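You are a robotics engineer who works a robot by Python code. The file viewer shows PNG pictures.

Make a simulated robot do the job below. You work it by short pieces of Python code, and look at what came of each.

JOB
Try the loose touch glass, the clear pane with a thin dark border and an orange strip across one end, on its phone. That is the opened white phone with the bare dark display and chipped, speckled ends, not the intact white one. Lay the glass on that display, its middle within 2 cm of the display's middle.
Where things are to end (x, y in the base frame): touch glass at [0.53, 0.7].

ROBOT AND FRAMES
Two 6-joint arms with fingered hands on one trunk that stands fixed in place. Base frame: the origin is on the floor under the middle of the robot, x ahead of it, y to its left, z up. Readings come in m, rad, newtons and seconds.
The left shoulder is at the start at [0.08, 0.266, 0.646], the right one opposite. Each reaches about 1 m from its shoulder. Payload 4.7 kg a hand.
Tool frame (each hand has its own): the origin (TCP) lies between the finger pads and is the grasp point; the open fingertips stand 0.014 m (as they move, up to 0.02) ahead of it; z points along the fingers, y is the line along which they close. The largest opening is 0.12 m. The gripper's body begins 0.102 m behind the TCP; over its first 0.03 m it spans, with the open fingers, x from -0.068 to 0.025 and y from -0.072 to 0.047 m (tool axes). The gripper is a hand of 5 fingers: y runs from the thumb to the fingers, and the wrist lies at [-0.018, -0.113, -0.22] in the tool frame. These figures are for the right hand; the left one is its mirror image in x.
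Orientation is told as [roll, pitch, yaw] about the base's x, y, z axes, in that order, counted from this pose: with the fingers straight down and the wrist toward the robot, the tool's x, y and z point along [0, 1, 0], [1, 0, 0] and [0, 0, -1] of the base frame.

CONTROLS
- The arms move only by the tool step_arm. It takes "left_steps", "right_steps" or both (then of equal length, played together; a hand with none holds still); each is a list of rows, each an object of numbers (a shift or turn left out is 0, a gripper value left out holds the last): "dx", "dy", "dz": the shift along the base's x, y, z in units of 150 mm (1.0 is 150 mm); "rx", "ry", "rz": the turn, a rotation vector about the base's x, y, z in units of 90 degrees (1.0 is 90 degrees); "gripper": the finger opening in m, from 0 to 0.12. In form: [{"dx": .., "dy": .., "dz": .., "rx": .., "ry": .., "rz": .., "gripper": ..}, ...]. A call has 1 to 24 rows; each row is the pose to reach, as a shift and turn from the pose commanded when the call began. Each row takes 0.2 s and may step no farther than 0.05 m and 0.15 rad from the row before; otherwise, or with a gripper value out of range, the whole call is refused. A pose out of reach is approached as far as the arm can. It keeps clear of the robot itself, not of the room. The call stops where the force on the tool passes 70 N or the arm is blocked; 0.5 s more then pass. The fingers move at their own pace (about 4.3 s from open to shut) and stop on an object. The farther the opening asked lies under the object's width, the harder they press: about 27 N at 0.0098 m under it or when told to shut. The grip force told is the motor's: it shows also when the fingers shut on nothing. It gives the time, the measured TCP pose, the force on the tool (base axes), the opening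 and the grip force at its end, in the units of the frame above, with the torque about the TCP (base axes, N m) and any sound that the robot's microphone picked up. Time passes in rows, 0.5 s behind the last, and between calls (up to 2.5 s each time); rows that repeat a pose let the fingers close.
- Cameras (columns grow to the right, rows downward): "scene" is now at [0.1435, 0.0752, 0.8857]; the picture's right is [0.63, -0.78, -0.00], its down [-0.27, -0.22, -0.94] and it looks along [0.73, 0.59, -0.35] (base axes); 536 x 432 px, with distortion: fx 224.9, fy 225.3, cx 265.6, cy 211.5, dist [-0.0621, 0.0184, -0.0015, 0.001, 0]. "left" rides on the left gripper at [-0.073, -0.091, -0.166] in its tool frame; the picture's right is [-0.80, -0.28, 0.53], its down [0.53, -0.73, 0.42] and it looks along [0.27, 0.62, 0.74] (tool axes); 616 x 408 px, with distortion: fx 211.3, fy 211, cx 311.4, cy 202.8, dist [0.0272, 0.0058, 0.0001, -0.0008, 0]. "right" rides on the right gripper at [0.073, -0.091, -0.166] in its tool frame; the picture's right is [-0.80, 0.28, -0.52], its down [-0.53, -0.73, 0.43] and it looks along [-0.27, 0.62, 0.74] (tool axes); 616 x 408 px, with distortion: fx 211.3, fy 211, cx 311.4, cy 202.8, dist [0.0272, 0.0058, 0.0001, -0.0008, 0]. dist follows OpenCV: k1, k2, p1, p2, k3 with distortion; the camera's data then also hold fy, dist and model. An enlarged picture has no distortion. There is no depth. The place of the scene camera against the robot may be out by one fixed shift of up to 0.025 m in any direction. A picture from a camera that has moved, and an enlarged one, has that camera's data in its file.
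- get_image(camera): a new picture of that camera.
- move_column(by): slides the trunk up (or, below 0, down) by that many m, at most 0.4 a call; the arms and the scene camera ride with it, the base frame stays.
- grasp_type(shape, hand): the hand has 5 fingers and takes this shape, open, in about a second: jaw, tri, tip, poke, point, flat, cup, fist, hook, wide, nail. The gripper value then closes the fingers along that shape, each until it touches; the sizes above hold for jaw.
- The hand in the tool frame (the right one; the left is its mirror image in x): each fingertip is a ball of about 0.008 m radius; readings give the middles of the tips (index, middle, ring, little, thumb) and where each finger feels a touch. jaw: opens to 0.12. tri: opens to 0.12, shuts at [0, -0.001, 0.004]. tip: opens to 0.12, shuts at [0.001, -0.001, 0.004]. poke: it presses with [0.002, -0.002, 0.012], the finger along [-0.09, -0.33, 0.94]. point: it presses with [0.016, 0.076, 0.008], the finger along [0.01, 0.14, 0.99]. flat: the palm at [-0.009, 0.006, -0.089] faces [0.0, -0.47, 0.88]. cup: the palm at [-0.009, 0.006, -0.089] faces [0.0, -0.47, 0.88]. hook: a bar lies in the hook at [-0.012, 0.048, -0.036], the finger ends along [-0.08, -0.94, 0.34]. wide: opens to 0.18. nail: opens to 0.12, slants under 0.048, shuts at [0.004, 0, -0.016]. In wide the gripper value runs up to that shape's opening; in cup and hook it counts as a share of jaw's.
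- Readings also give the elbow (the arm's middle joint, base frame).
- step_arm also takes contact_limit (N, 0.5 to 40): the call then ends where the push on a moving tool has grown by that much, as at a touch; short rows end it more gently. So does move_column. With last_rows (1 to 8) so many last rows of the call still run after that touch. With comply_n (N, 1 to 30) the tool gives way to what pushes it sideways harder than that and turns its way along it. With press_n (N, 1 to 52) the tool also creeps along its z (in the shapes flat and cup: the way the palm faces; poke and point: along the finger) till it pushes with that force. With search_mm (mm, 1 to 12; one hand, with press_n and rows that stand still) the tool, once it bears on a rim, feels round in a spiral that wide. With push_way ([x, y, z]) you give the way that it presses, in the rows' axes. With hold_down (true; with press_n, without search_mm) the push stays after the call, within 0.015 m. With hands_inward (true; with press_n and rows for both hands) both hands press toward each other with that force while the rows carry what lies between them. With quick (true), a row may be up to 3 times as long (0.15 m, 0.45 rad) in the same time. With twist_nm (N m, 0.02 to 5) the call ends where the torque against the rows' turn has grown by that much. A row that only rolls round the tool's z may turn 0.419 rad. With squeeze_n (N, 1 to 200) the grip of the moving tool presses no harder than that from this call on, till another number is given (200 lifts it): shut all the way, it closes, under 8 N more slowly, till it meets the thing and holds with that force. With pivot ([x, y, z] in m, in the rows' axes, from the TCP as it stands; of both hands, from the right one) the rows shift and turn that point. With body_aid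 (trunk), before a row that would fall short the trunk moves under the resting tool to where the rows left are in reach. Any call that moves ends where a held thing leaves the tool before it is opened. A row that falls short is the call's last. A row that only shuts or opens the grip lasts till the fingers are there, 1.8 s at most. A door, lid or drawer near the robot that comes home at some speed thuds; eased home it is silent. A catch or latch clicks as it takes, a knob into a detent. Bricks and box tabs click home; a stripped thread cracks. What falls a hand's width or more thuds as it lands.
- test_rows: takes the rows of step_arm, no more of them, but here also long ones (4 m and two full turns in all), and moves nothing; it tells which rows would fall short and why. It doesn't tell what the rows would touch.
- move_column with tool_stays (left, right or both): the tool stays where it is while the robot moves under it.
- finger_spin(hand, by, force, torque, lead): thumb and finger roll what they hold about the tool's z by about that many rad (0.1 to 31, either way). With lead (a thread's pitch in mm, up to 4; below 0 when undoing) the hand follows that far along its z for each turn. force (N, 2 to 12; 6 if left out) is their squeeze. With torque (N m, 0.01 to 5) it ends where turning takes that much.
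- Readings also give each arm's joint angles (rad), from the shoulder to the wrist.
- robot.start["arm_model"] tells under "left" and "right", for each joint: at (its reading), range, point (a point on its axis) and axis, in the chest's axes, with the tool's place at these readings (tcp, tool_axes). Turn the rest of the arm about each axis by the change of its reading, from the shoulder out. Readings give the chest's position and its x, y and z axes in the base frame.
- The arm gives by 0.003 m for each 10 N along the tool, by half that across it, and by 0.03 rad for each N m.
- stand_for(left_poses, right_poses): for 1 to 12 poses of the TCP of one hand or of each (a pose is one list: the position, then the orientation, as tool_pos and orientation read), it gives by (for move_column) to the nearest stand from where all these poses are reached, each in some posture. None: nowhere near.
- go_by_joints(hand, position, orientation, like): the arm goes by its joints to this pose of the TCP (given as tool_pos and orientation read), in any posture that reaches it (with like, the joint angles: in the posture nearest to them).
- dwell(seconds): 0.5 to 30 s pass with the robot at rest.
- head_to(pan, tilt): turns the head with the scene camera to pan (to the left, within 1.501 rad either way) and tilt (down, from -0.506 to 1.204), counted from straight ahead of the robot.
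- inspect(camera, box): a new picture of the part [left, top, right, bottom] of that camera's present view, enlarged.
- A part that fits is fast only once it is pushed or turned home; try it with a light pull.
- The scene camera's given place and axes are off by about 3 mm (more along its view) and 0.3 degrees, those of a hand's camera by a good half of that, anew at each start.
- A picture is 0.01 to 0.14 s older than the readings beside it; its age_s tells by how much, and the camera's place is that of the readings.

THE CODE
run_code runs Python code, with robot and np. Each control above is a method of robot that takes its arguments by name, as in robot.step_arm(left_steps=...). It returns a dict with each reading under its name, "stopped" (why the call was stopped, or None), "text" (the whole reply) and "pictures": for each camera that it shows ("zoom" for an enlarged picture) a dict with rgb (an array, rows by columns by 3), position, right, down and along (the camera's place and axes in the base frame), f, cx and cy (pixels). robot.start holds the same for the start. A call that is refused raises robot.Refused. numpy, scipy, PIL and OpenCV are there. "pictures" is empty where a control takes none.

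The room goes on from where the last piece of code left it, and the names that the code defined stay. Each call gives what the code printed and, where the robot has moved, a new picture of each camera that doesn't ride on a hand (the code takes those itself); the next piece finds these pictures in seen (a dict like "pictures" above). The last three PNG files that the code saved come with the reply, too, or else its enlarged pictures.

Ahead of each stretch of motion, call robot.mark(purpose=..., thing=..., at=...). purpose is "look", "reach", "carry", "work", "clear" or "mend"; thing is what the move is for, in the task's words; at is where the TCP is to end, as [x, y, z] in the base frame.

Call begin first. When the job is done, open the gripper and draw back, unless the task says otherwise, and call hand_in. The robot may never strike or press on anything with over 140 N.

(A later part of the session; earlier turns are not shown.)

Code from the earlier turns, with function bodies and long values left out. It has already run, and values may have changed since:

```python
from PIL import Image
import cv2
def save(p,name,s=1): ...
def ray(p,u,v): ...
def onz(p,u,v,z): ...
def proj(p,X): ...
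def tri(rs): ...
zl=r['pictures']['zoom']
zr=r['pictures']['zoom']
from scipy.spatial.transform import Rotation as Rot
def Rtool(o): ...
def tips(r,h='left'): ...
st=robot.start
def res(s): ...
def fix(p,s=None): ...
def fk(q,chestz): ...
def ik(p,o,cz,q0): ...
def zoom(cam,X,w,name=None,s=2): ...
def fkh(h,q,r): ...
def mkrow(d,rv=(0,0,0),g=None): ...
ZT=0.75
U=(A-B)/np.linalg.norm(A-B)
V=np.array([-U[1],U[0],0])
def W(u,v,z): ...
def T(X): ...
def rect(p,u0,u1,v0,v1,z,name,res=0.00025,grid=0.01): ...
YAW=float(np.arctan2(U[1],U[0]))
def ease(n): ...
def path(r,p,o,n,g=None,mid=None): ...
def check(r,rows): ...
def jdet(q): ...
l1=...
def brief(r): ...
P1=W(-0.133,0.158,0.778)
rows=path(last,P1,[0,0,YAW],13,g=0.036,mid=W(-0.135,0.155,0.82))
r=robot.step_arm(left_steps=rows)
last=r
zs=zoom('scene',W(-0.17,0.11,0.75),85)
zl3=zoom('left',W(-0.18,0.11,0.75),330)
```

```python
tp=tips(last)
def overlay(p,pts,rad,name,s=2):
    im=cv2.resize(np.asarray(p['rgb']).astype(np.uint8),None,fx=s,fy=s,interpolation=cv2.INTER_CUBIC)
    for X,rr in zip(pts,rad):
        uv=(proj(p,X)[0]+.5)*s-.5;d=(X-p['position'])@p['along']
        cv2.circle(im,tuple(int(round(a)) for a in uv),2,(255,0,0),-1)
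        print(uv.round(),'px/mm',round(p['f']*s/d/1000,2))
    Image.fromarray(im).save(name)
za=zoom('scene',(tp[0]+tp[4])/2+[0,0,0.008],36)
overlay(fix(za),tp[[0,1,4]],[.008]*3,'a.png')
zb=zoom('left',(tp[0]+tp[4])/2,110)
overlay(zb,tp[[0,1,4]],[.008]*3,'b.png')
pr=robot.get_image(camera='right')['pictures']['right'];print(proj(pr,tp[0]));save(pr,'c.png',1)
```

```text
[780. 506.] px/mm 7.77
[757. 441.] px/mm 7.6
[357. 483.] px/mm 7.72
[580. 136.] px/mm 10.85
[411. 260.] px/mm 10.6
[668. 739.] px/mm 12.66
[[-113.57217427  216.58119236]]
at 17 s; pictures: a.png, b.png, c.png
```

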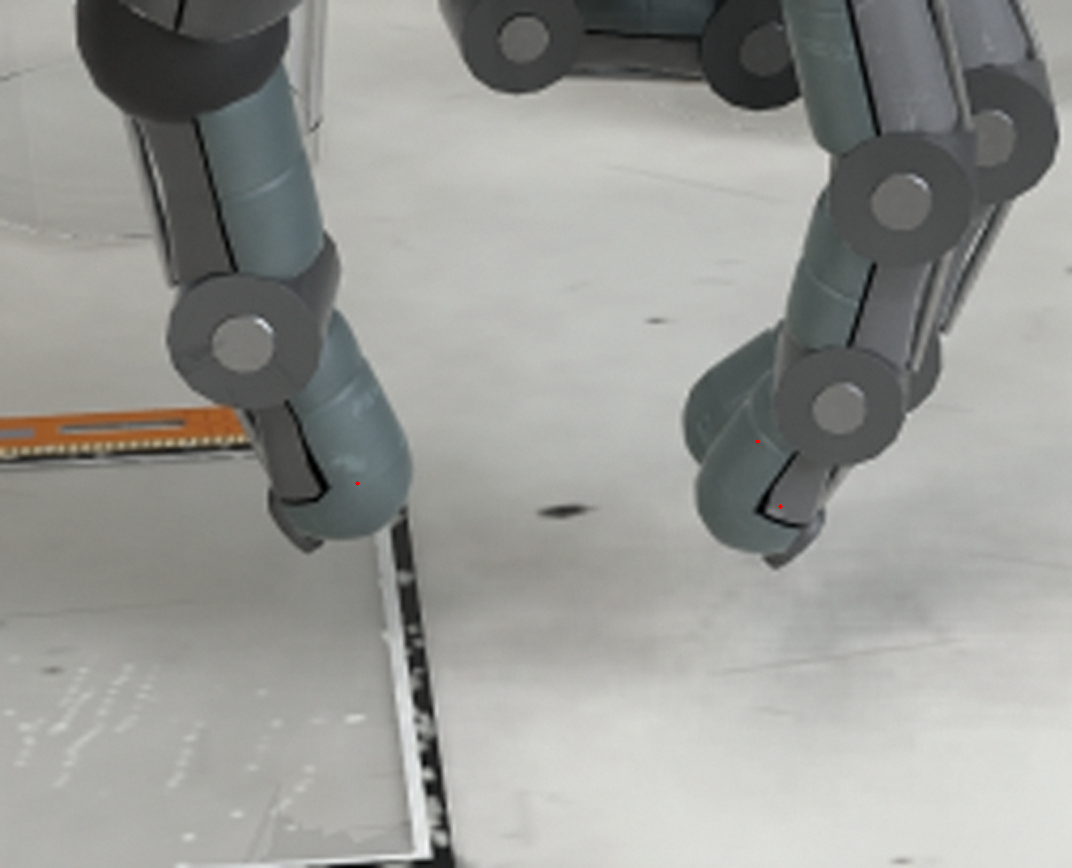

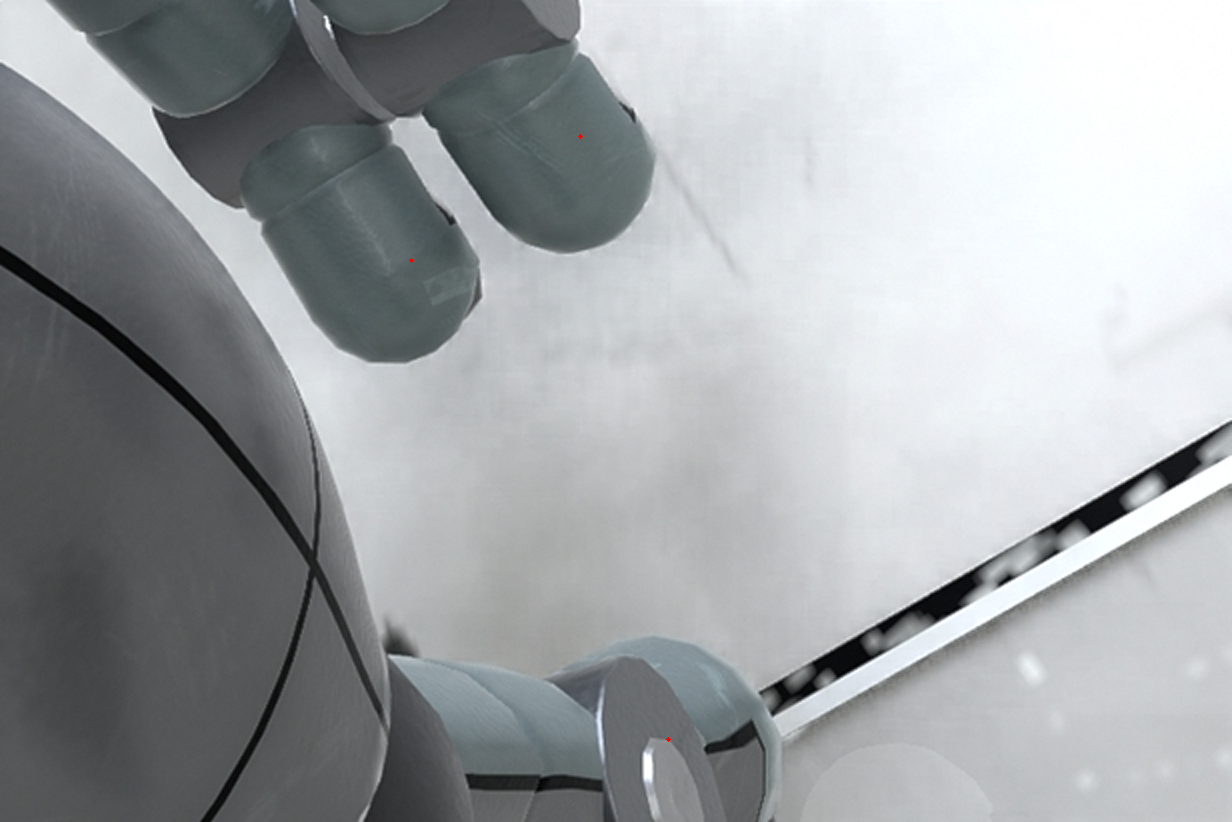

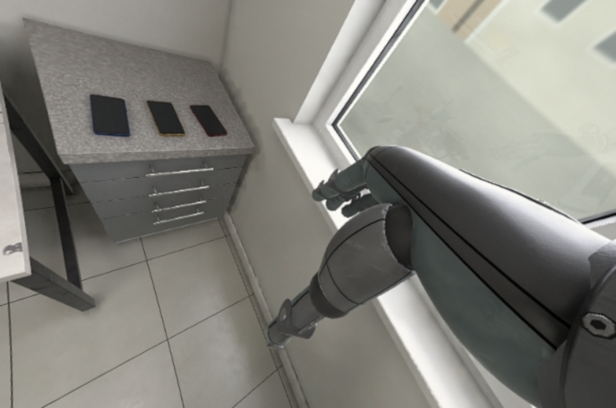

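```python
def ori(dyaw,tilt,roll=0.):
    R=Rot.from_euler('z',YAW+dyaw)*Rot.from_rotvec([tilt,roll,0]); return R.as_euler('xyz')
P2=W(-0.1873,0.1555,0.7695)
robot.mark(purpose='reach',thing='touch glass',at=[float(x) for x in W(-0.1873,0.1555,0.763)])
rows=path(last,P2,ori(0.027,0.045),5,g=0.060,mid=W(-0.18,0.156,0.779))
print(robot.test_rows(left_steps=rows)['text'])
r=robot.step_arm(left_steps=rows,squeeze_n=5); brief(r); last=r
tp=tips(last)
za=zoom('scene',(tp[0]+tp[4])/2,44); overlay(fix(za),tp[[0,1,4]],[.008]*3,'a.png')
zb=zoom('left',(tp[0]+tp[4])/2,200); overlay(zb,tp[[0,1,4]],[.008]*3,'b.png')
rect(zb,-0.26,-0.12,0.07,0.22,ZT+.001,'c.png',res=0.00015)
```

```text
every row is in reach
left fingertips at the last pose, as now bent (base frame): [[0.702, 0.621, 0.764], [0.716, 0.636, 0.765], [0.704, 0.671, 0.837], [0.712, 0.681, 0.845], [0.671, 0.665, 0.766]]
t 18.7 stopped None 
 TCP [-0.1853  0.1556  0.7696] [0.048, 0.01, -0.769] F [-0.4, -0.6, -0.4] Tq [0.0, 0.01, 0.01] w 0.0579 gf 0.1
 tips tool [[-0.0099, 0.0372, 0.0047], [0.0101, 0.0388, 0.0052], [0.0297, -0.0085, -0.0652], [0.0425, -0.0095, -0.0739], [-0.0006, -0.0389, 0.0048]]
 tips table [[-0.148, 0.1469, 0.7641], [-0.1468, 0.1669, 0.7645], [-0.1938, 0.182, 0.8362], [-0.195, 0.1943, 0.8455], [-0.2243, 0.1543, 0.7652]]
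  left joints allow a turn about the tool's z of : [0.349, -2.094]
  stops so far : 1
[786. 447.] px/mm 6.31
[788. 386.] px/mm 6.17
[302. 441.] px/mm 6.31
[570. 210.] px/mm 5.87
[476. 263.] px/mm 5.7
[678. 672.] px/mm 7.35
at 19 s; pictures: scene, a.png, b.png, c.png
```

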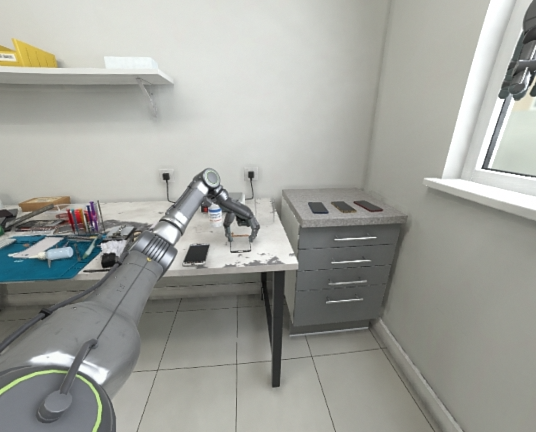

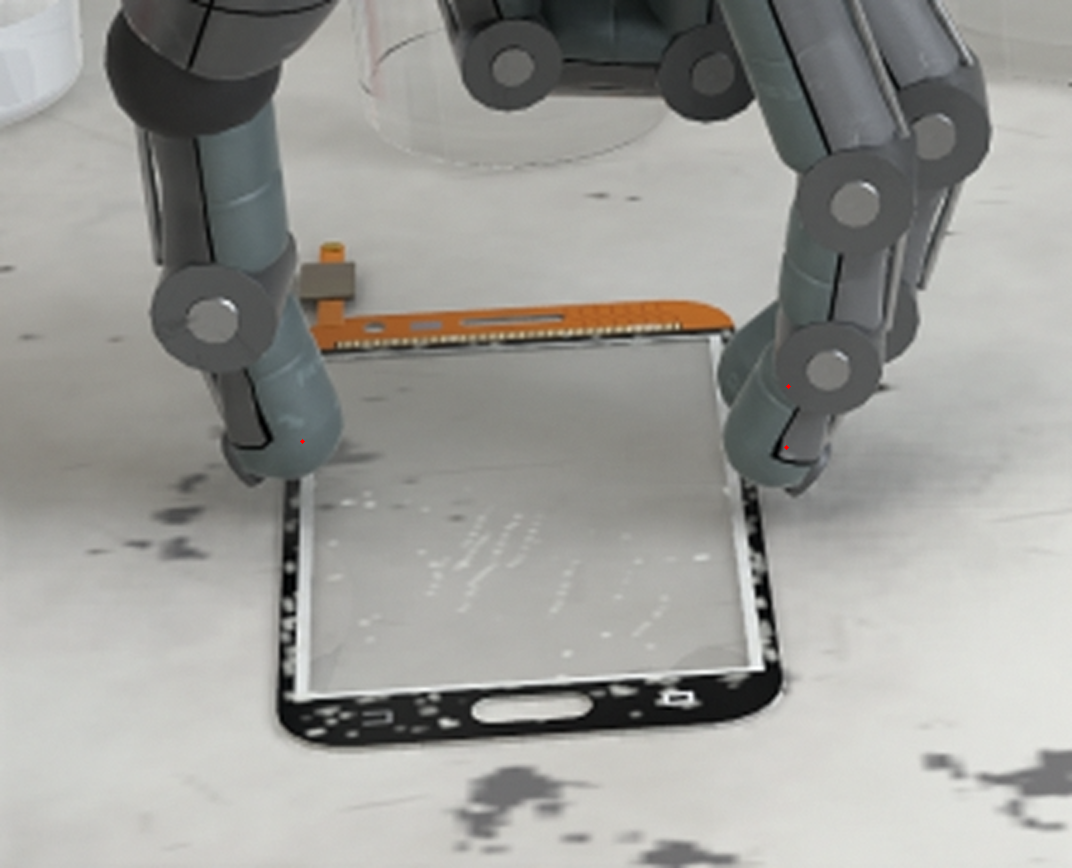

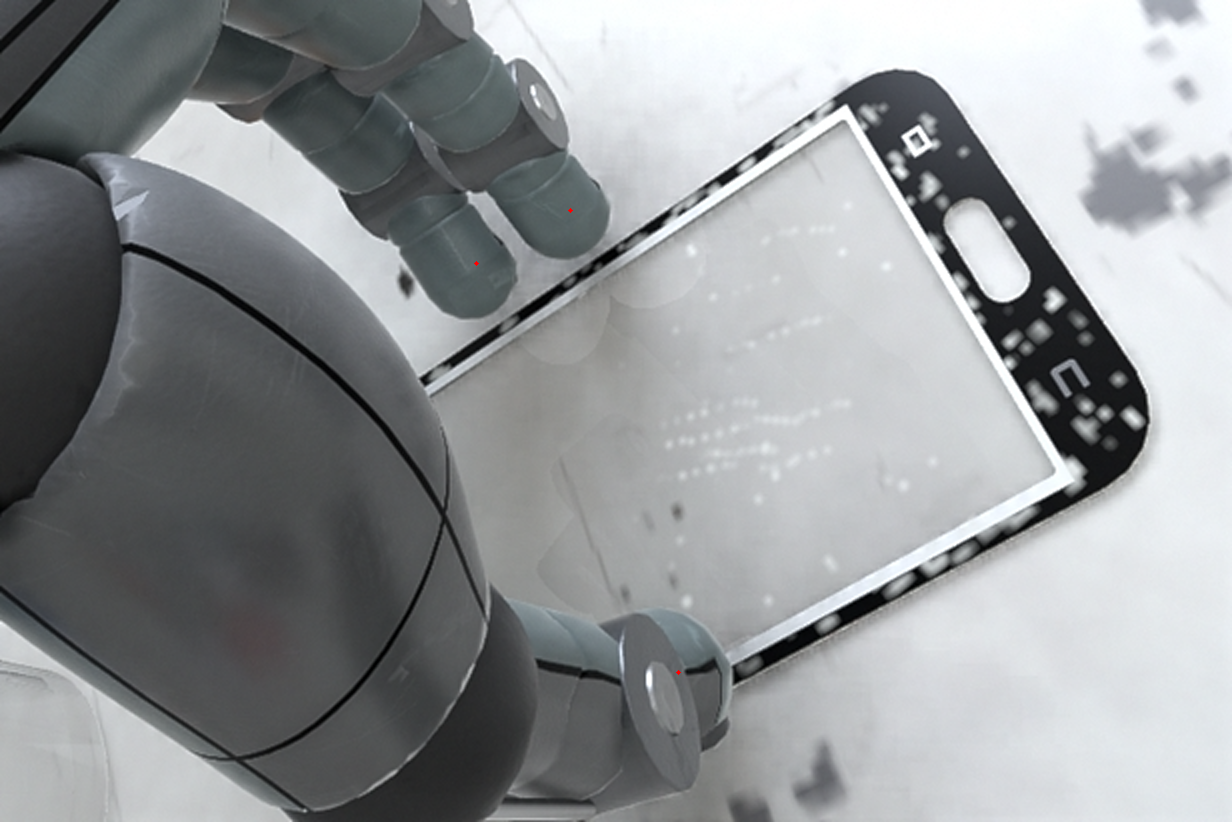

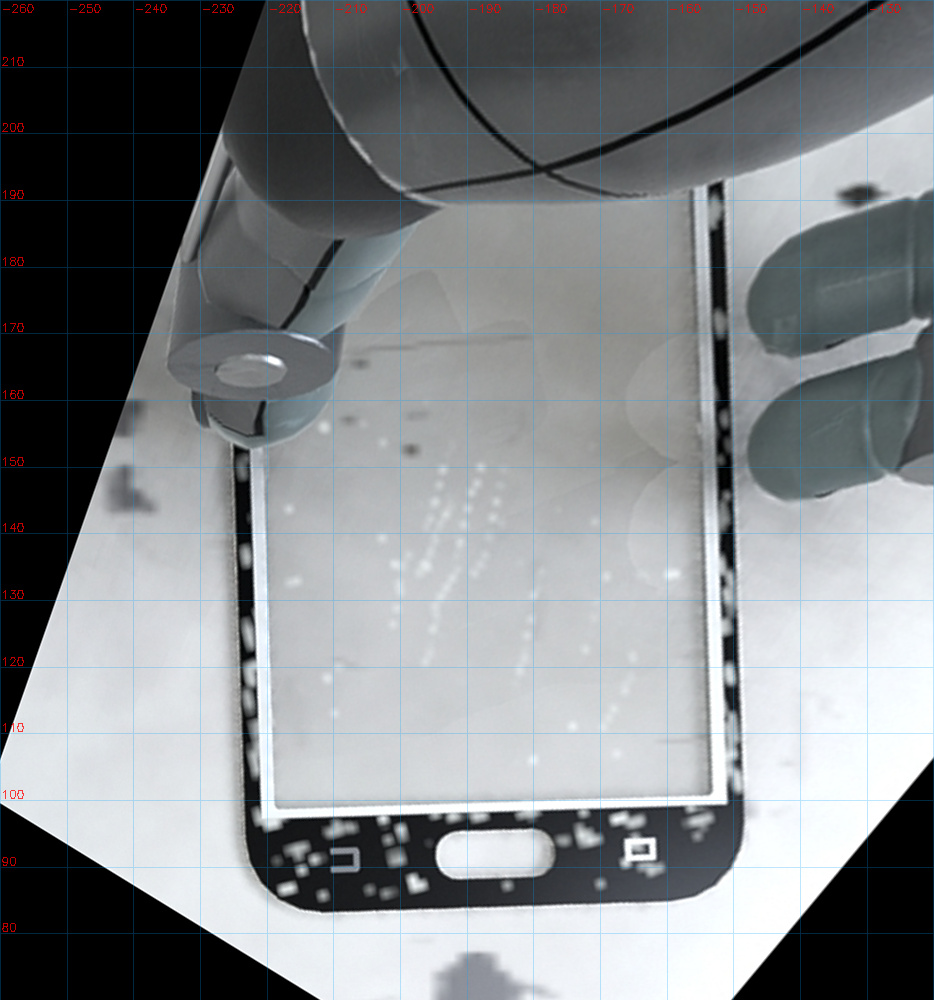

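```python
rows=[mkrow([0,0,0],-0.015*V*s) for s in (0.6,1,1,1,1)]
r=robot.step_arm(left_steps=rows,press_n=3); brief(r); last=r
tp=tips(last)
za=zoom('scene',(tp[0]+tp[4])/2,44); overlay(fix(za),tp[[0,1,4]],[.008]*3,'a.png')
zb=zoom('left',(tp[0]+tp[4])/2,200); overlay(zb,tp[[0,1,4]],[.008]*3,'b.png')
```

```text
t 20.2 stopped None 
 TCP [-0.1856  0.1566  0.7646] [0.042, -0.008, -0.771] F [-0.6, -0.7, 2.8] Tq [0.03, 0.07, 0.03] w 0.0578 gf 0.2
 tips tool [[-0.0099, 0.0372, 0.0047], [0.0101, 0.0388, 0.0052], [0.0297, -0.0085, -0.0652], [0.0425, -0.0095, -0.0739], [-0.0006, -0.0389, 0.0048]]
 tips table [[-0.1482, 0.1478, 0.7598], [-0.147, 0.1678, 0.7601], [-0.1953, 0.1834, 0.8309], [-0.1966, 0.1958, 0.8401], [-0.2245, 0.1554, 0.7595]]
  left_mean force : [0.05, -0.18, 0.34]
  left_touch : [None, None, None, None, [-0.005, -0.0441, 0.0143]]
  right_mean force : [0.04, -0.04, 0.1]
  left joints allow a turn about the tool's z of : [0.349, -2.094]
  stops so far : 1
[785. 445.] px/mm 6.29
[787. 384.] px/mm 6.15
[303. 447.] px/mm 6.29
[573. 210.] px/mm 5.87
[480. 264.] px/mm 5.7
[678. 674.] px/mm 7.35
at 20 s; pictures: scene, a.png, b.png
```

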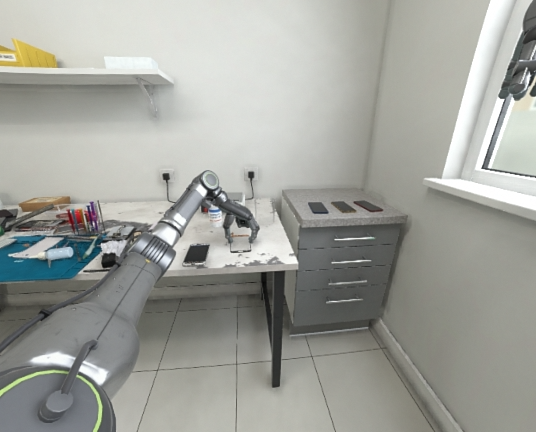

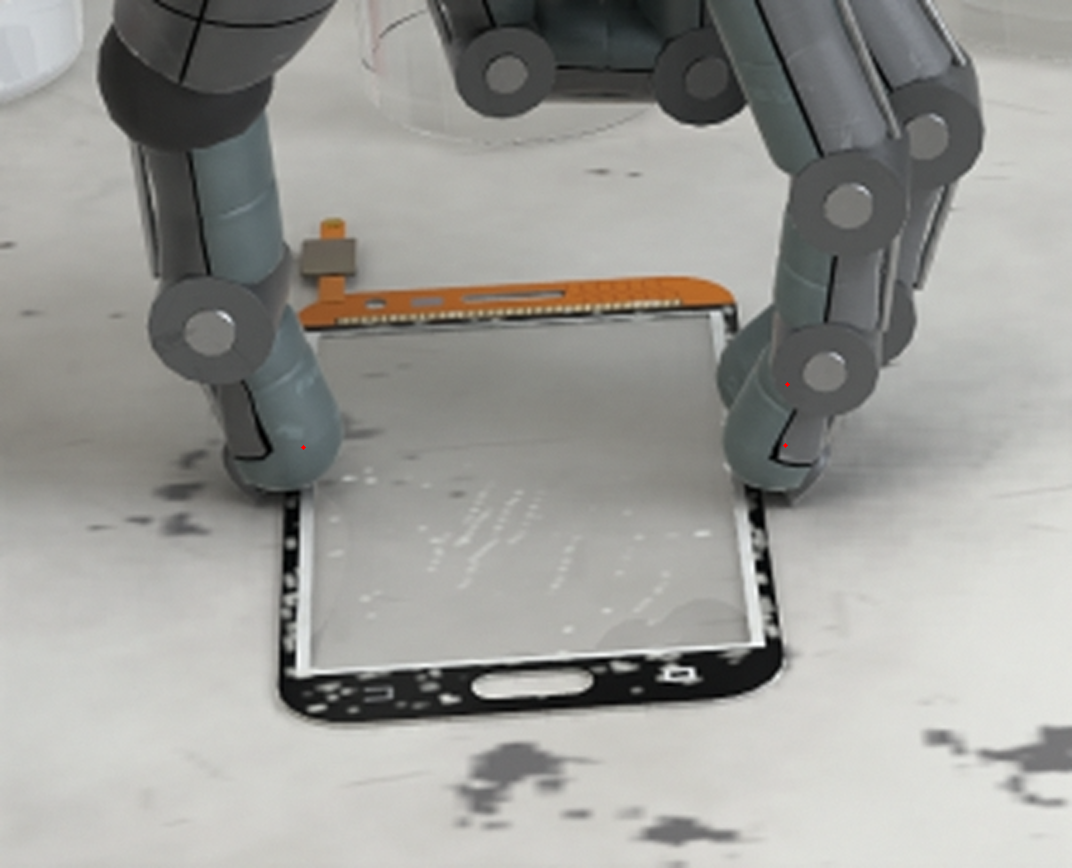

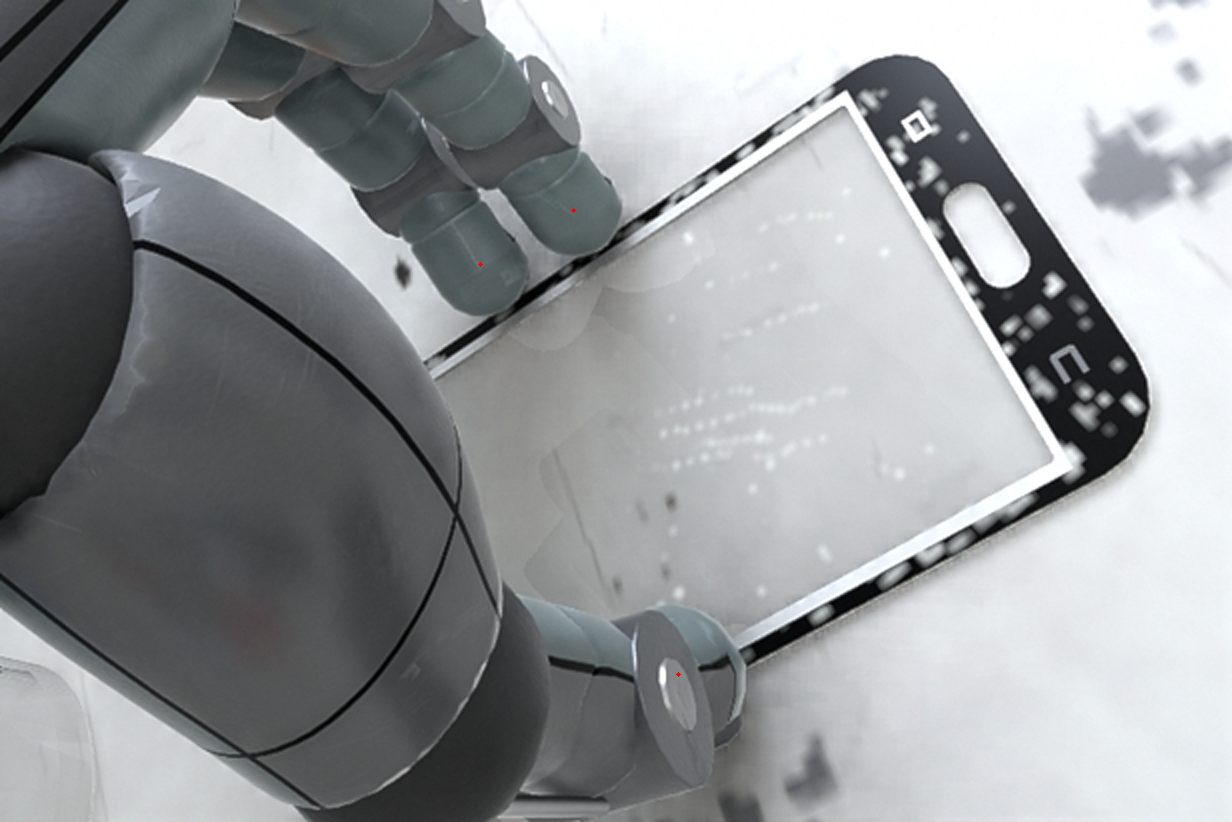

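```python
rows=[mkrow([0,0,0],0.010*V) for s in range(3)]
r=robot.step_arm(left_steps=rows,press_n=3.5); brief(r); last=r
def touches(r):
    for n,t in zip('imrlt',r.get('left_touch') or []):
        if t is not None: print('  touch',n,T(np.array(r['left_tool_pos'])+Rtool(r['left_orientation'])@np.array(t)).round(4))
touches(r)
```

```text
t 20.9 stopped None 
 TCP [-0.1854  0.1564  0.7644] [0.05, -0.001, -0.771] F [0.4, -0.1, 3.3] Tq [-0.1, -0.01, 0.04] w 0.0593 gf 0.1
 tips tool [[-0.0099, 0.0374, 0.0036], [0.0101, 0.0388, 0.0052], [0.0297, -0.0085, -0.0652], [0.0425, -0.0095, -0.0739], [0.0002, -0.0404, 0.0041]]
 tips table [[-0.1478, 0.1475, 0.7603], [-0.1468, 0.1676, 0.7598], [-0.1946, 0.1826, 0.831], [-0.1958, 0.195, 0.8403], [-0.2258, 0.1559, 0.7603]]
  left_mean force : [-0.09, 0.29, 3.07]
  left_touch : [[-0.0148, 0.0396, 0.0144], None, None, None, [-0.0039, -0.0438, 0.0145]]
  right_mean force : [0.22, 0.18, 0.26]
  left joints allow a turn about the tool's z of : [0.349, -2.094]
  stops so far : 1
  touch i [-0.1455  0.1432  0.7493]
  touch t [-0.2291  0.1523  0.7497]
at 21 s; pictures: scene
```

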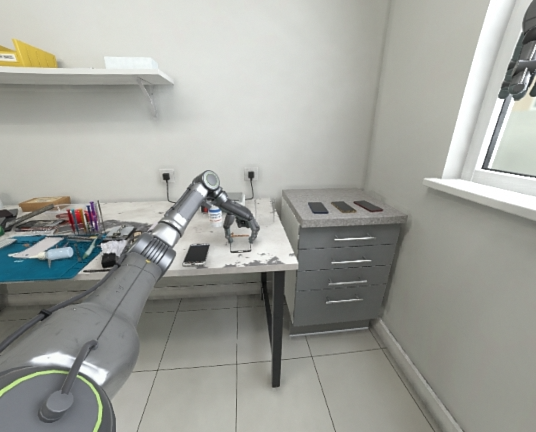

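```python
rv=-0.033*U
rows=[mkrow([0,0,0],rv),mkrow([0,0,0],rv),mkrow([0,0,0],rv)]+[mkrow([0,0,0],rv,0.038) for _ in range(4)]
r=robot.step_arm(left_steps=rows,press_n=3.5,squeeze_n=5); brief(r); touches(r); last=r
tp=tips(last)
za=zoom('scene',(tp[0]+tp[4])/2,44); overlay(fix(za),tp[[0,1,4]],[.008]*3,'a.png')
zb=zoom('left',(tp[0]+tp[4])/2,200); overlay(zb,tp[[0,1,4]],[.008]*3,'b.png')
```

```text
t 23.4 stopped None 
 TCP [-0.1852  0.1565  0.7644] [0.012, 0.0, -0.772] F [0.2, -0.6, 3.1] Tq [0.05, 0.03, 0.0] w 0.047 gf 4.8
 tips tool [[-0.0102, 0.0303, 0.0053], [0.0095, 0.0329, 0.0046], [0.0305, -0.0067, -0.0768], [0.0443, -0.0066, -0.082], [0.0005, -0.0298, 0.0026]]
 tips table [[-0.1547, 0.147, 0.759], [-0.1525, 0.1667, 0.7599], [-0.1925, 0.1859, 0.8416], [-0.1927, 0.1997, 0.8469], [-0.215, 0.1564, 0.7618]]
  left_mean force : [0.42, -0.24, 3.08]
  left_touch : [[-0.0148, 0.0296, 0.0136], [0.0047, 0.0292, 0.0138], None, None, [-0.0036, -0.0342, 0.0133]]
  right_mean force : [0.02, -0.1, 0.02]
  left joints allow a turn about the tool's z of : [0.349, -2.094]
  stops so far : 1
  touch i [-0.1553  0.1425  0.7506]
  touch m [-0.1561  0.162   0.7507]
  touch t [-0.2193  0.1523  0.7511]
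[744. 454.] px/mm 6.3
[754. 390.] px/mm 6.16
[363. 428.] px/mm 6.28
[597. 249.] px/mm 5.96
[498. 294.] px/mm 5.79
[652. 617.] px/mm 7.14
at 23 s; pictures: scene, a.png, b.png
```

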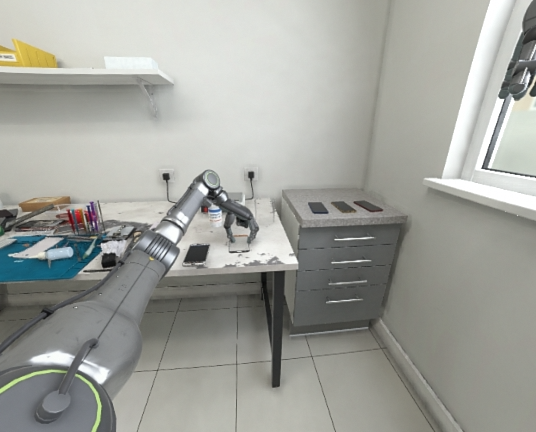

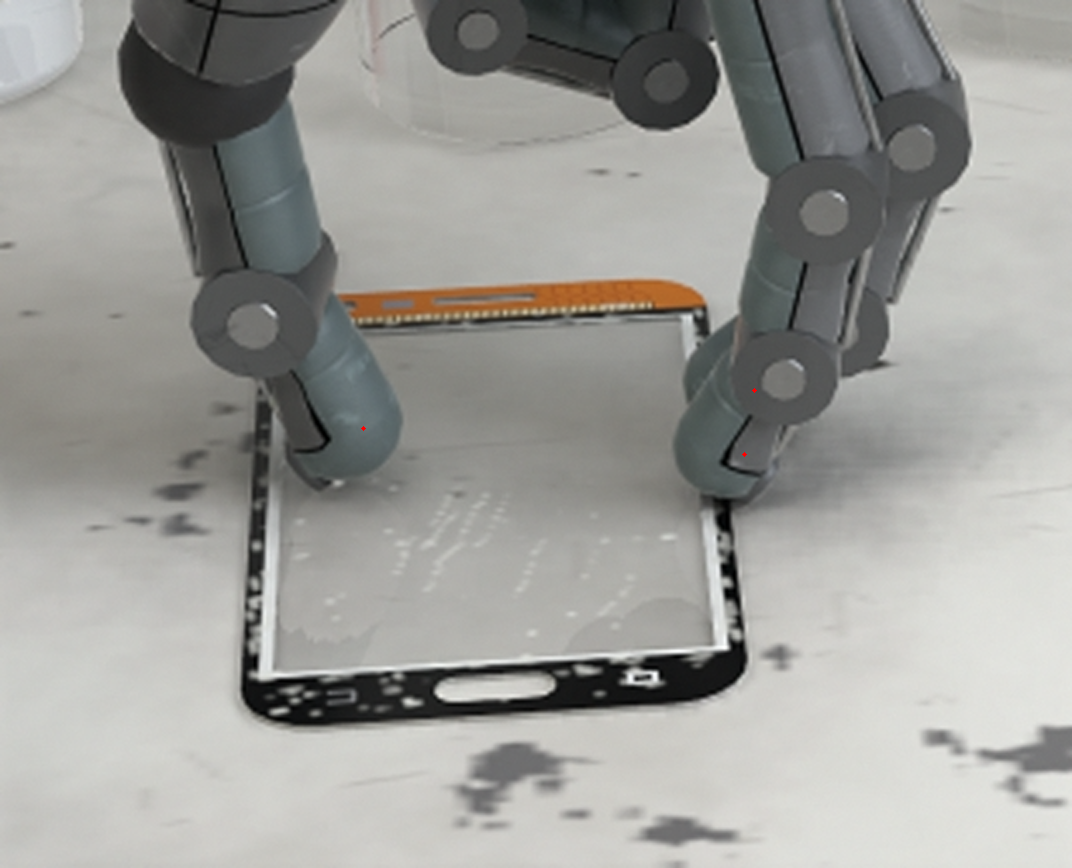

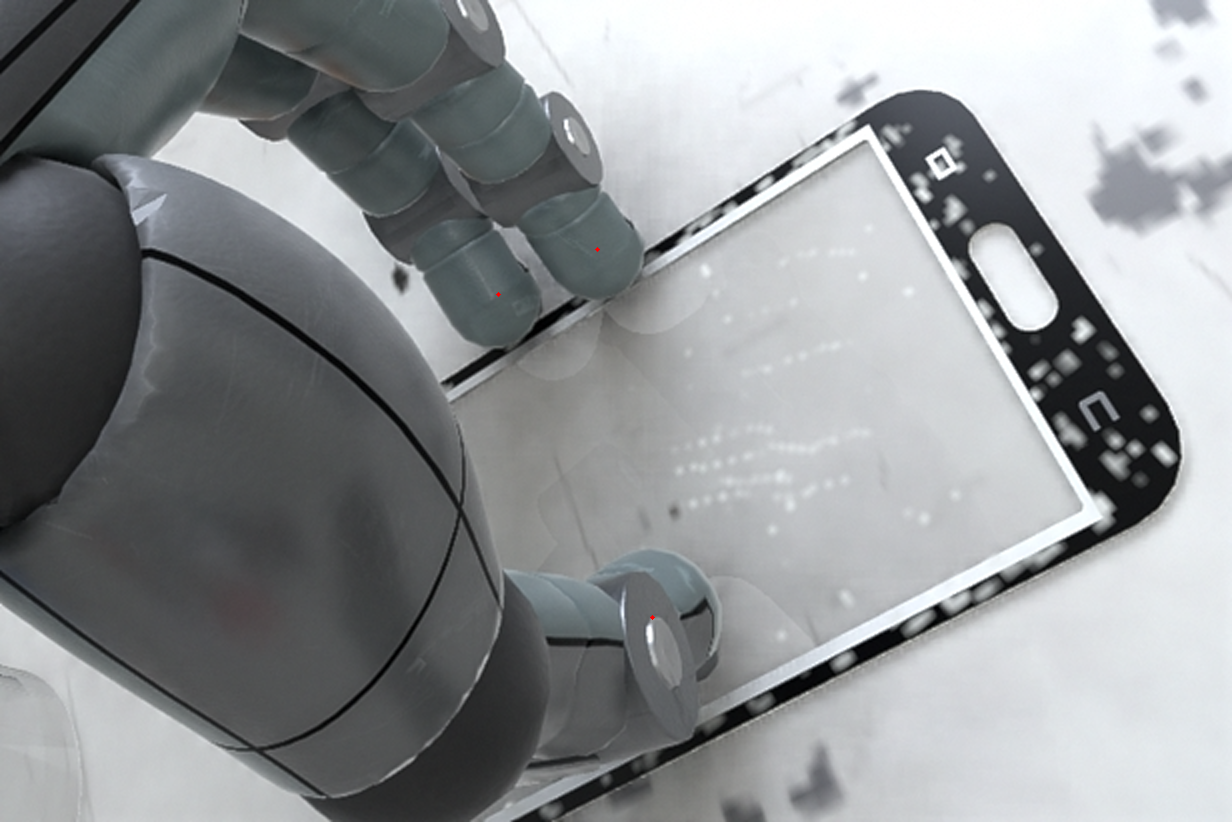

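```python
zb=zoom('left',W(-0.19,0.12,0.75),300)
rect(zb,-0.26,-0.12,0.06,0.23,ZT+.001,'c.png',res=0.00015)
```

```text
at 23 s; pictures: c.png
```

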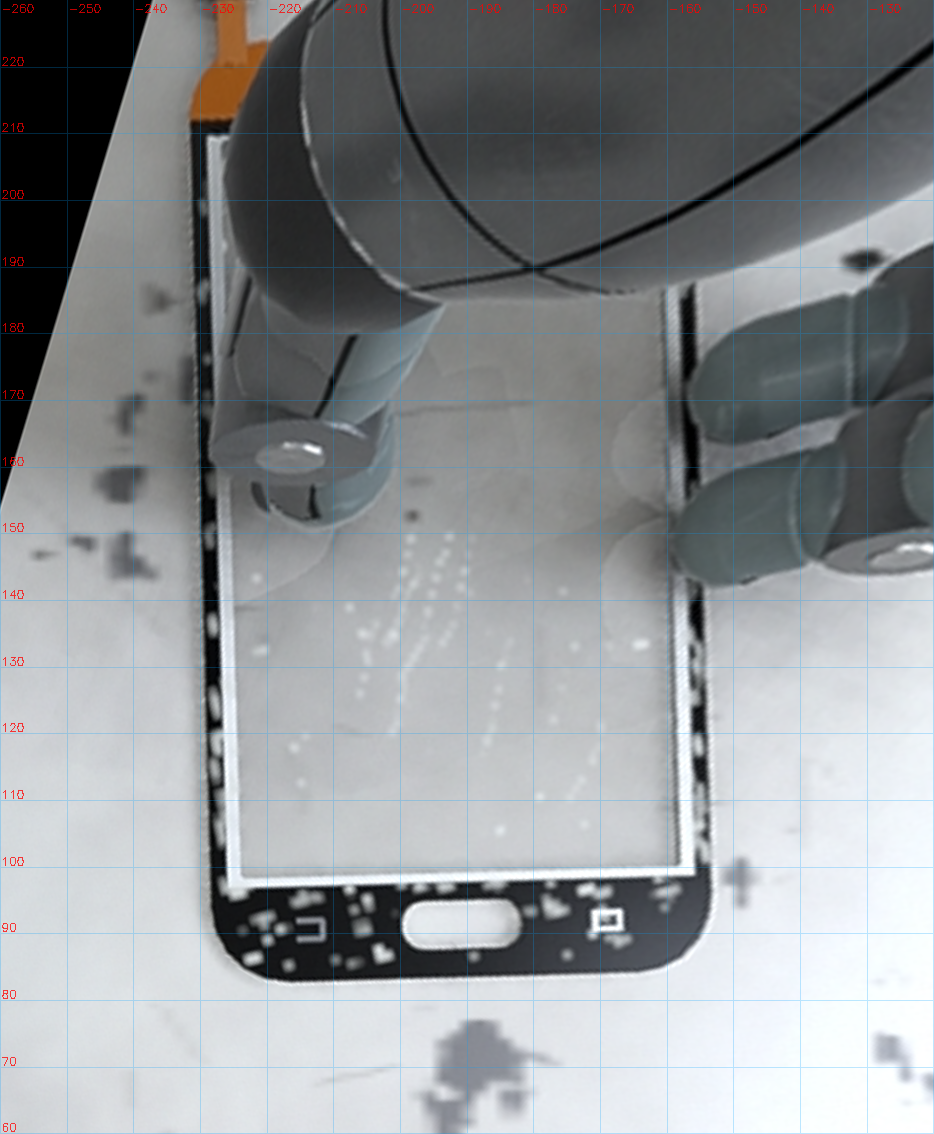

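```python
P3=W(-0.1345,0.150,0.772)
robot.mark(purpose='mend',thing='touch glass',at=[float(x) for x in W(-0.1345,0.150,0.768)])
p0=np.array(last['left_tool_pos']);rv=Rot.from_matrix(Rtool(ori(0.02,0.0,-0.07))@Rtool(last['left_orientation']).T).as_rotvec()
rows=[mkrow([0,0,0.005],[0,0,0])]
for s in ease(8):
    d=(P3-p0)*s; d[2]=0.005+(P3[2]-p0[2]-0.005)*s+0.004*np.sin(np.pi*s)
    rows.append(mkrow(d,rv*s,0.097))
print(robot.test_rows(left_steps=rows)['text'])
r=robot.step_arm(left_steps=rows); brief(r); touches(r); last=r
tp=tips(last)
za=zoom('scene',W(-0.15,0.14,0.76),60); overlay(fix(za),tp[[0,1,4]],[.008]*3,'a.png')
zb=zoom('left',W(-0.19,0.12,0.75),300)
rect(zb,-0.26,-0.12,0.06,0.23,ZT+.001,'c.png',res=0.0002)
```

```text
every row is in reach
left fingertips at the last pose, as now bent (base frame): [[0.737, 0.577, 0.767], [0.753, 0.589, 0.769], [0.734, 0.635, 0.846], [0.744, 0.645, 0.852], [0.701, 0.626, 0.765]]
t 25.8 stopped None 
 TCP [-0.1342  0.1502  0.7709] [0.0, -0.067, -0.772] F [0.5, -0.2, 0.1] Tq [0.01, -0.01, -0.01] w 0.0984 gf 0.0
 tips tool [[-0.0103, 0.0564, 0.0047], [0.0102, 0.0579, 0.005], [0.0301, -0.0094, -0.0667], [0.0435, -0.01, -0.0739], [0.0005, -0.0585, 0.0039]]
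 tips table [[-0.0774, 0.1411, 0.77], [-0.0763, 0.1616, 0.7698], [-0.1486, 0.18, 0.8368], [-0.15, 0.1933, 0.844], [-0.1923, 0.1494, 0.7631]]
  left joints allow a turn about the tool's z of : [0.349, -2.094]
  stops so far : 1
[893. 379.] px/mm 4.68
[887. 336.] px/mm 4.58
[353. 415.] px/mm 4.69
at 26 s; pictures: scene, a.png, c.png
```

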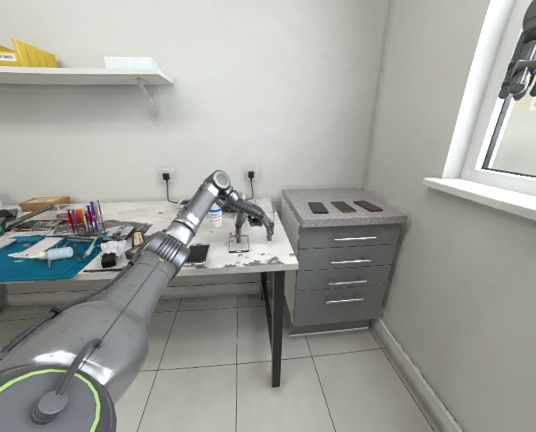

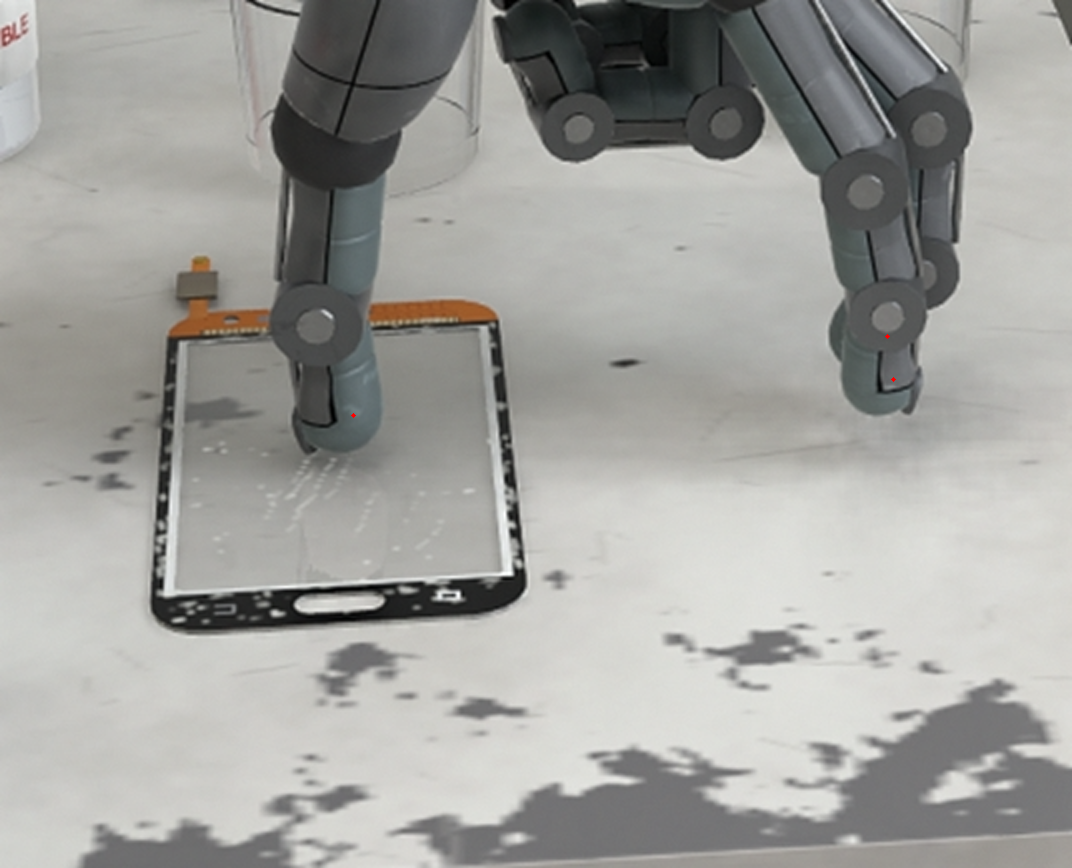

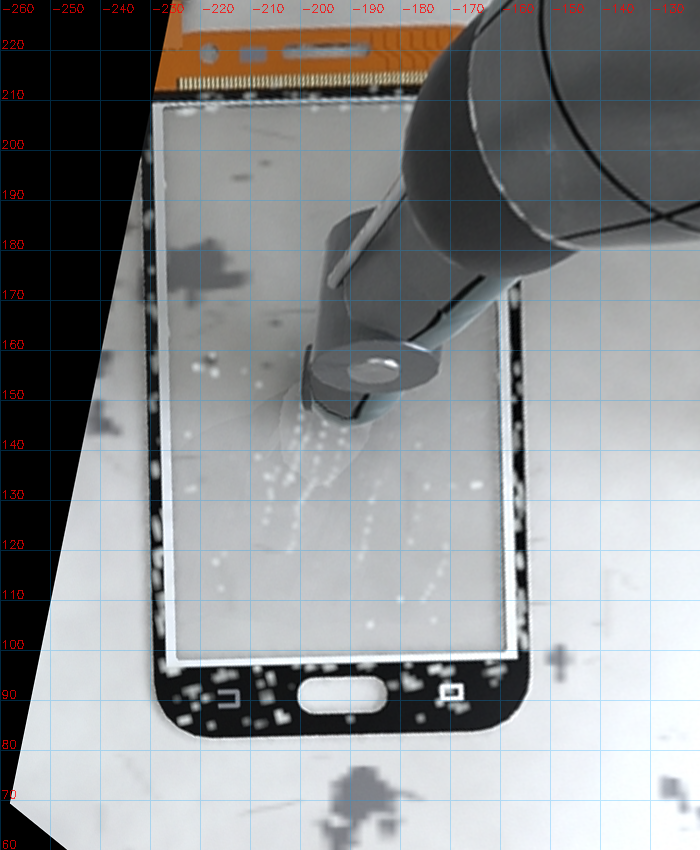

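```python
robot.mark(purpose='reach',thing='touch glass',at=[float(x) for x in W(-0.124,0.150,0.766)])
rows=[mkrow(0.0103*U*s+np.array([0,0,-0.002*s]),0.012*V*s,0.12) for s in (0.3,0.7,1)]
r=robot.step_arm(left_steps=rows); brief(r); last=r
r=robot.step_arm(left_steps=[mkrow([0,0,0])]*3,press_n=3); brief(r); touches(r); last=r
tp=tips(last)
za=zoom('scene',W(-0.14,0.14,0.76),66); overlay(fix(za),tp[[0,1,4]],[.008]*3,'a.png')
```

```text
t 26.7 stopped None 
 TCP [-0.1238  0.15    0.7679] [-0.002, -0.057, -0.772] F [-1.1, 0.2, 0.3] Tq [0.01, -0.01, 0.03] w 0.1137 gf 0.1
 tips tool [[-0.0112, 0.0672, 0.0039], [0.0106, 0.0674, 0.0051], [0.0301, -0.0094, -0.0667], [0.0435, -0.01, -0.0739], [0.0006, -0.0693, 0.0026]]
 tips table [[-0.0562, 0.1403, 0.7679], [-0.0564, 0.1621, 0.7666], [-0.1376, 0.18, 0.8339], [-0.1389, 0.1934, 0.841], [-0.1928, 0.1492, 0.7614]]
  left joints allow a turn about the tool's z of : [0.349, -2.094]
  stops so far : 1
t 27.7 stopped None 
 TCP [-0.1252  0.1496  0.7669] [-0.002, -0.057, -0.772] F [0.6, -0.3, 0.5] Tq [0.02, 0.04, 0.0] w 0.1137 gf 0.1
 tips tool [[-0.0112, 0.0672, 0.0039], [0.0106, 0.0674, 0.0051], [0.0301, -0.0094, -0.0667], [0.0435, -0.01, -0.0739], [0.0006, -0.0693, 0.0026]]
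 tips table [[-0.0576, 0.1398, 0.7669], [-0.0578, 0.1616, 0.7656], [-0.139, 0.1796, 0.8329], [-0.1403, 0.1929, 0.84], [-0.1942, 0.1487, 0.7604]]
  left_mean force : [0.02, -0.02, 0.03]
  left_touch : [None, None, None, None, [-0.0002, -0.0691, 0.0112]]
  right_mean force : [-0.04, -0.11, -0.28]
  left joints allow a turn about the tool's z of : [0.349, -2.094]
  stops so far : 1
  touch t [-0.1935  0.1479  0.7518]
[895. 403.] px/mm 4.25
[882. 365.] px/mm 4.15
[313. 437.] px/mm 4.26
at 28 s; pictures: scene, a.png
```

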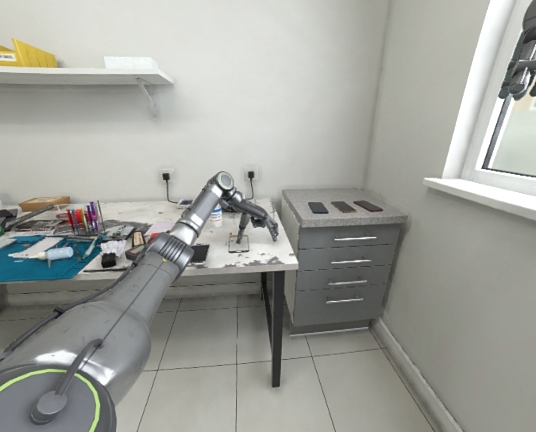

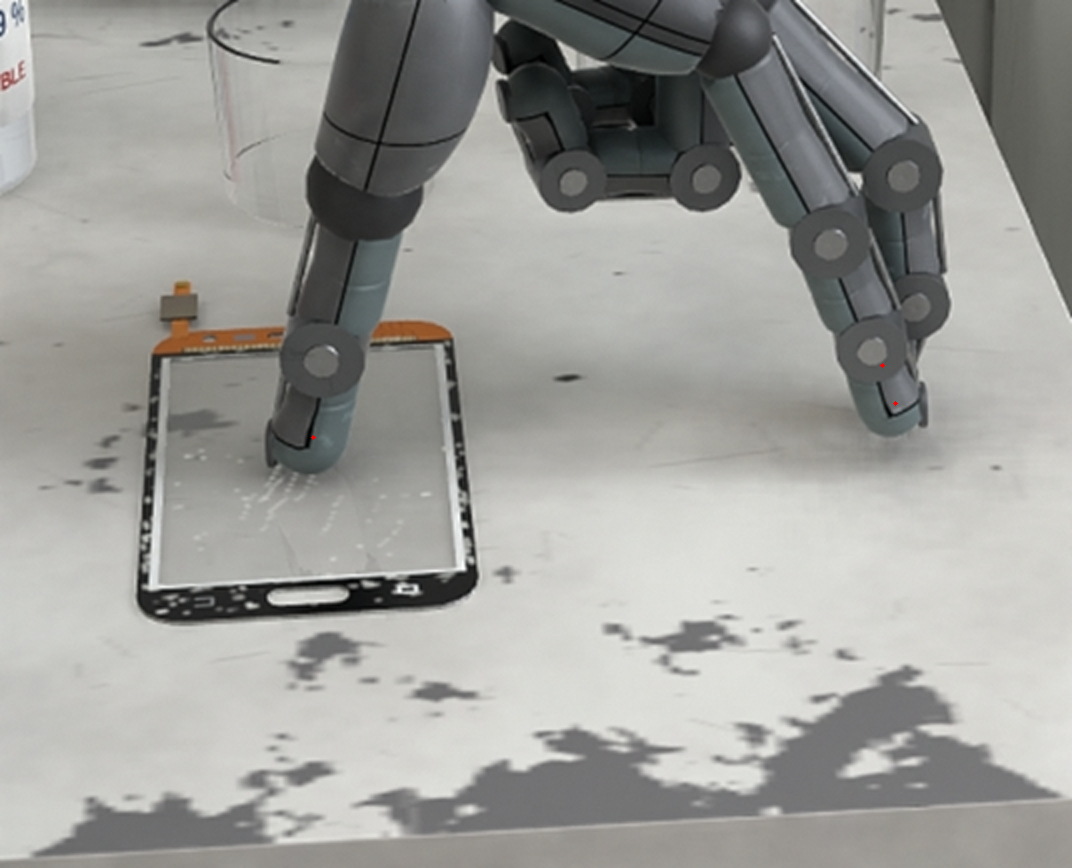

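```python
d=-0.132*V
robot.mark(purpose='work',thing='touch glass',at=[float(x) for x in np.array(last['left_tool_pos'])+d])
rows=[mkrow([0,0,-0.0007]),mkrow([0,0,-0.001])]+[mkrow(d*s+np.array([0,0,-0.001])) for s in ease(20)]
print(robot.test_rows(left_steps=rows)['text'])
r=robot.step_arm(left_steps=rows,press_n=4,push_way=[0,0,-1]); brief(r); touches(r); last=r
tp=tips(last)
za=zoom('scene',W(-0.15,0.02,0.76),85); overlay(fix(za),tp[[0,1,4]],[.008]*3,'a.png')
zb=zoom('left',W(-0.19,0.0,0.75),300)
rect(zb,-0.26,-0.12,-0.07,0.11,ZT+.001,'c.png',res=0.0002)
```

```text
every row is in reach
left fingertips at the last pose, as now bent (base frame): [[0.677, 0.449, 0.764], [0.692, 0.464, 0.763], [0.647, 0.535, 0.83], [0.655, 0.545, 0.838], [0.586, 0.552, 0.759]]
t 32.9 stopped None 
 TCP [-0.1249  0.0176  0.7659] [0.003, -0.047, -0.772] F [1.6, -0.1, 5.1] Tq [0.22, 0.2, -0.06] w 0.1087 gf 0.1
 tips tool [[-0.0112, 0.0672, 0.0039], [0.0106, 0.0674, 0.0051], [0.0301, -0.0094, -0.0667], [0.0435, -0.01, -0.0739], [-0.0017, -0.0651, 0.0018]]
 tips table [[-0.0574, 0.0078, 0.7651], [-0.0576, 0.0296, 0.764], [-0.1381, 0.0472, 0.8322], [-0.1393, 0.0606, 0.8394], [-0.1898, 0.0145, 0.761]]
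  left_touch : [None, None, None, None, [-0.0055, -0.0717, 0.0111]]
  left joints allow a turn about the tool's z of : [0.698, -1.396]
  stops so far : 1
  touch t [-0.1959  0.0106  0.7514]
[903. 423.] px/mm 3.8
[889. 382.] px/mm 3.7
[398. 451.] px/mm 3.82
at 33 s; pictures: scene, a.png, c.png
```

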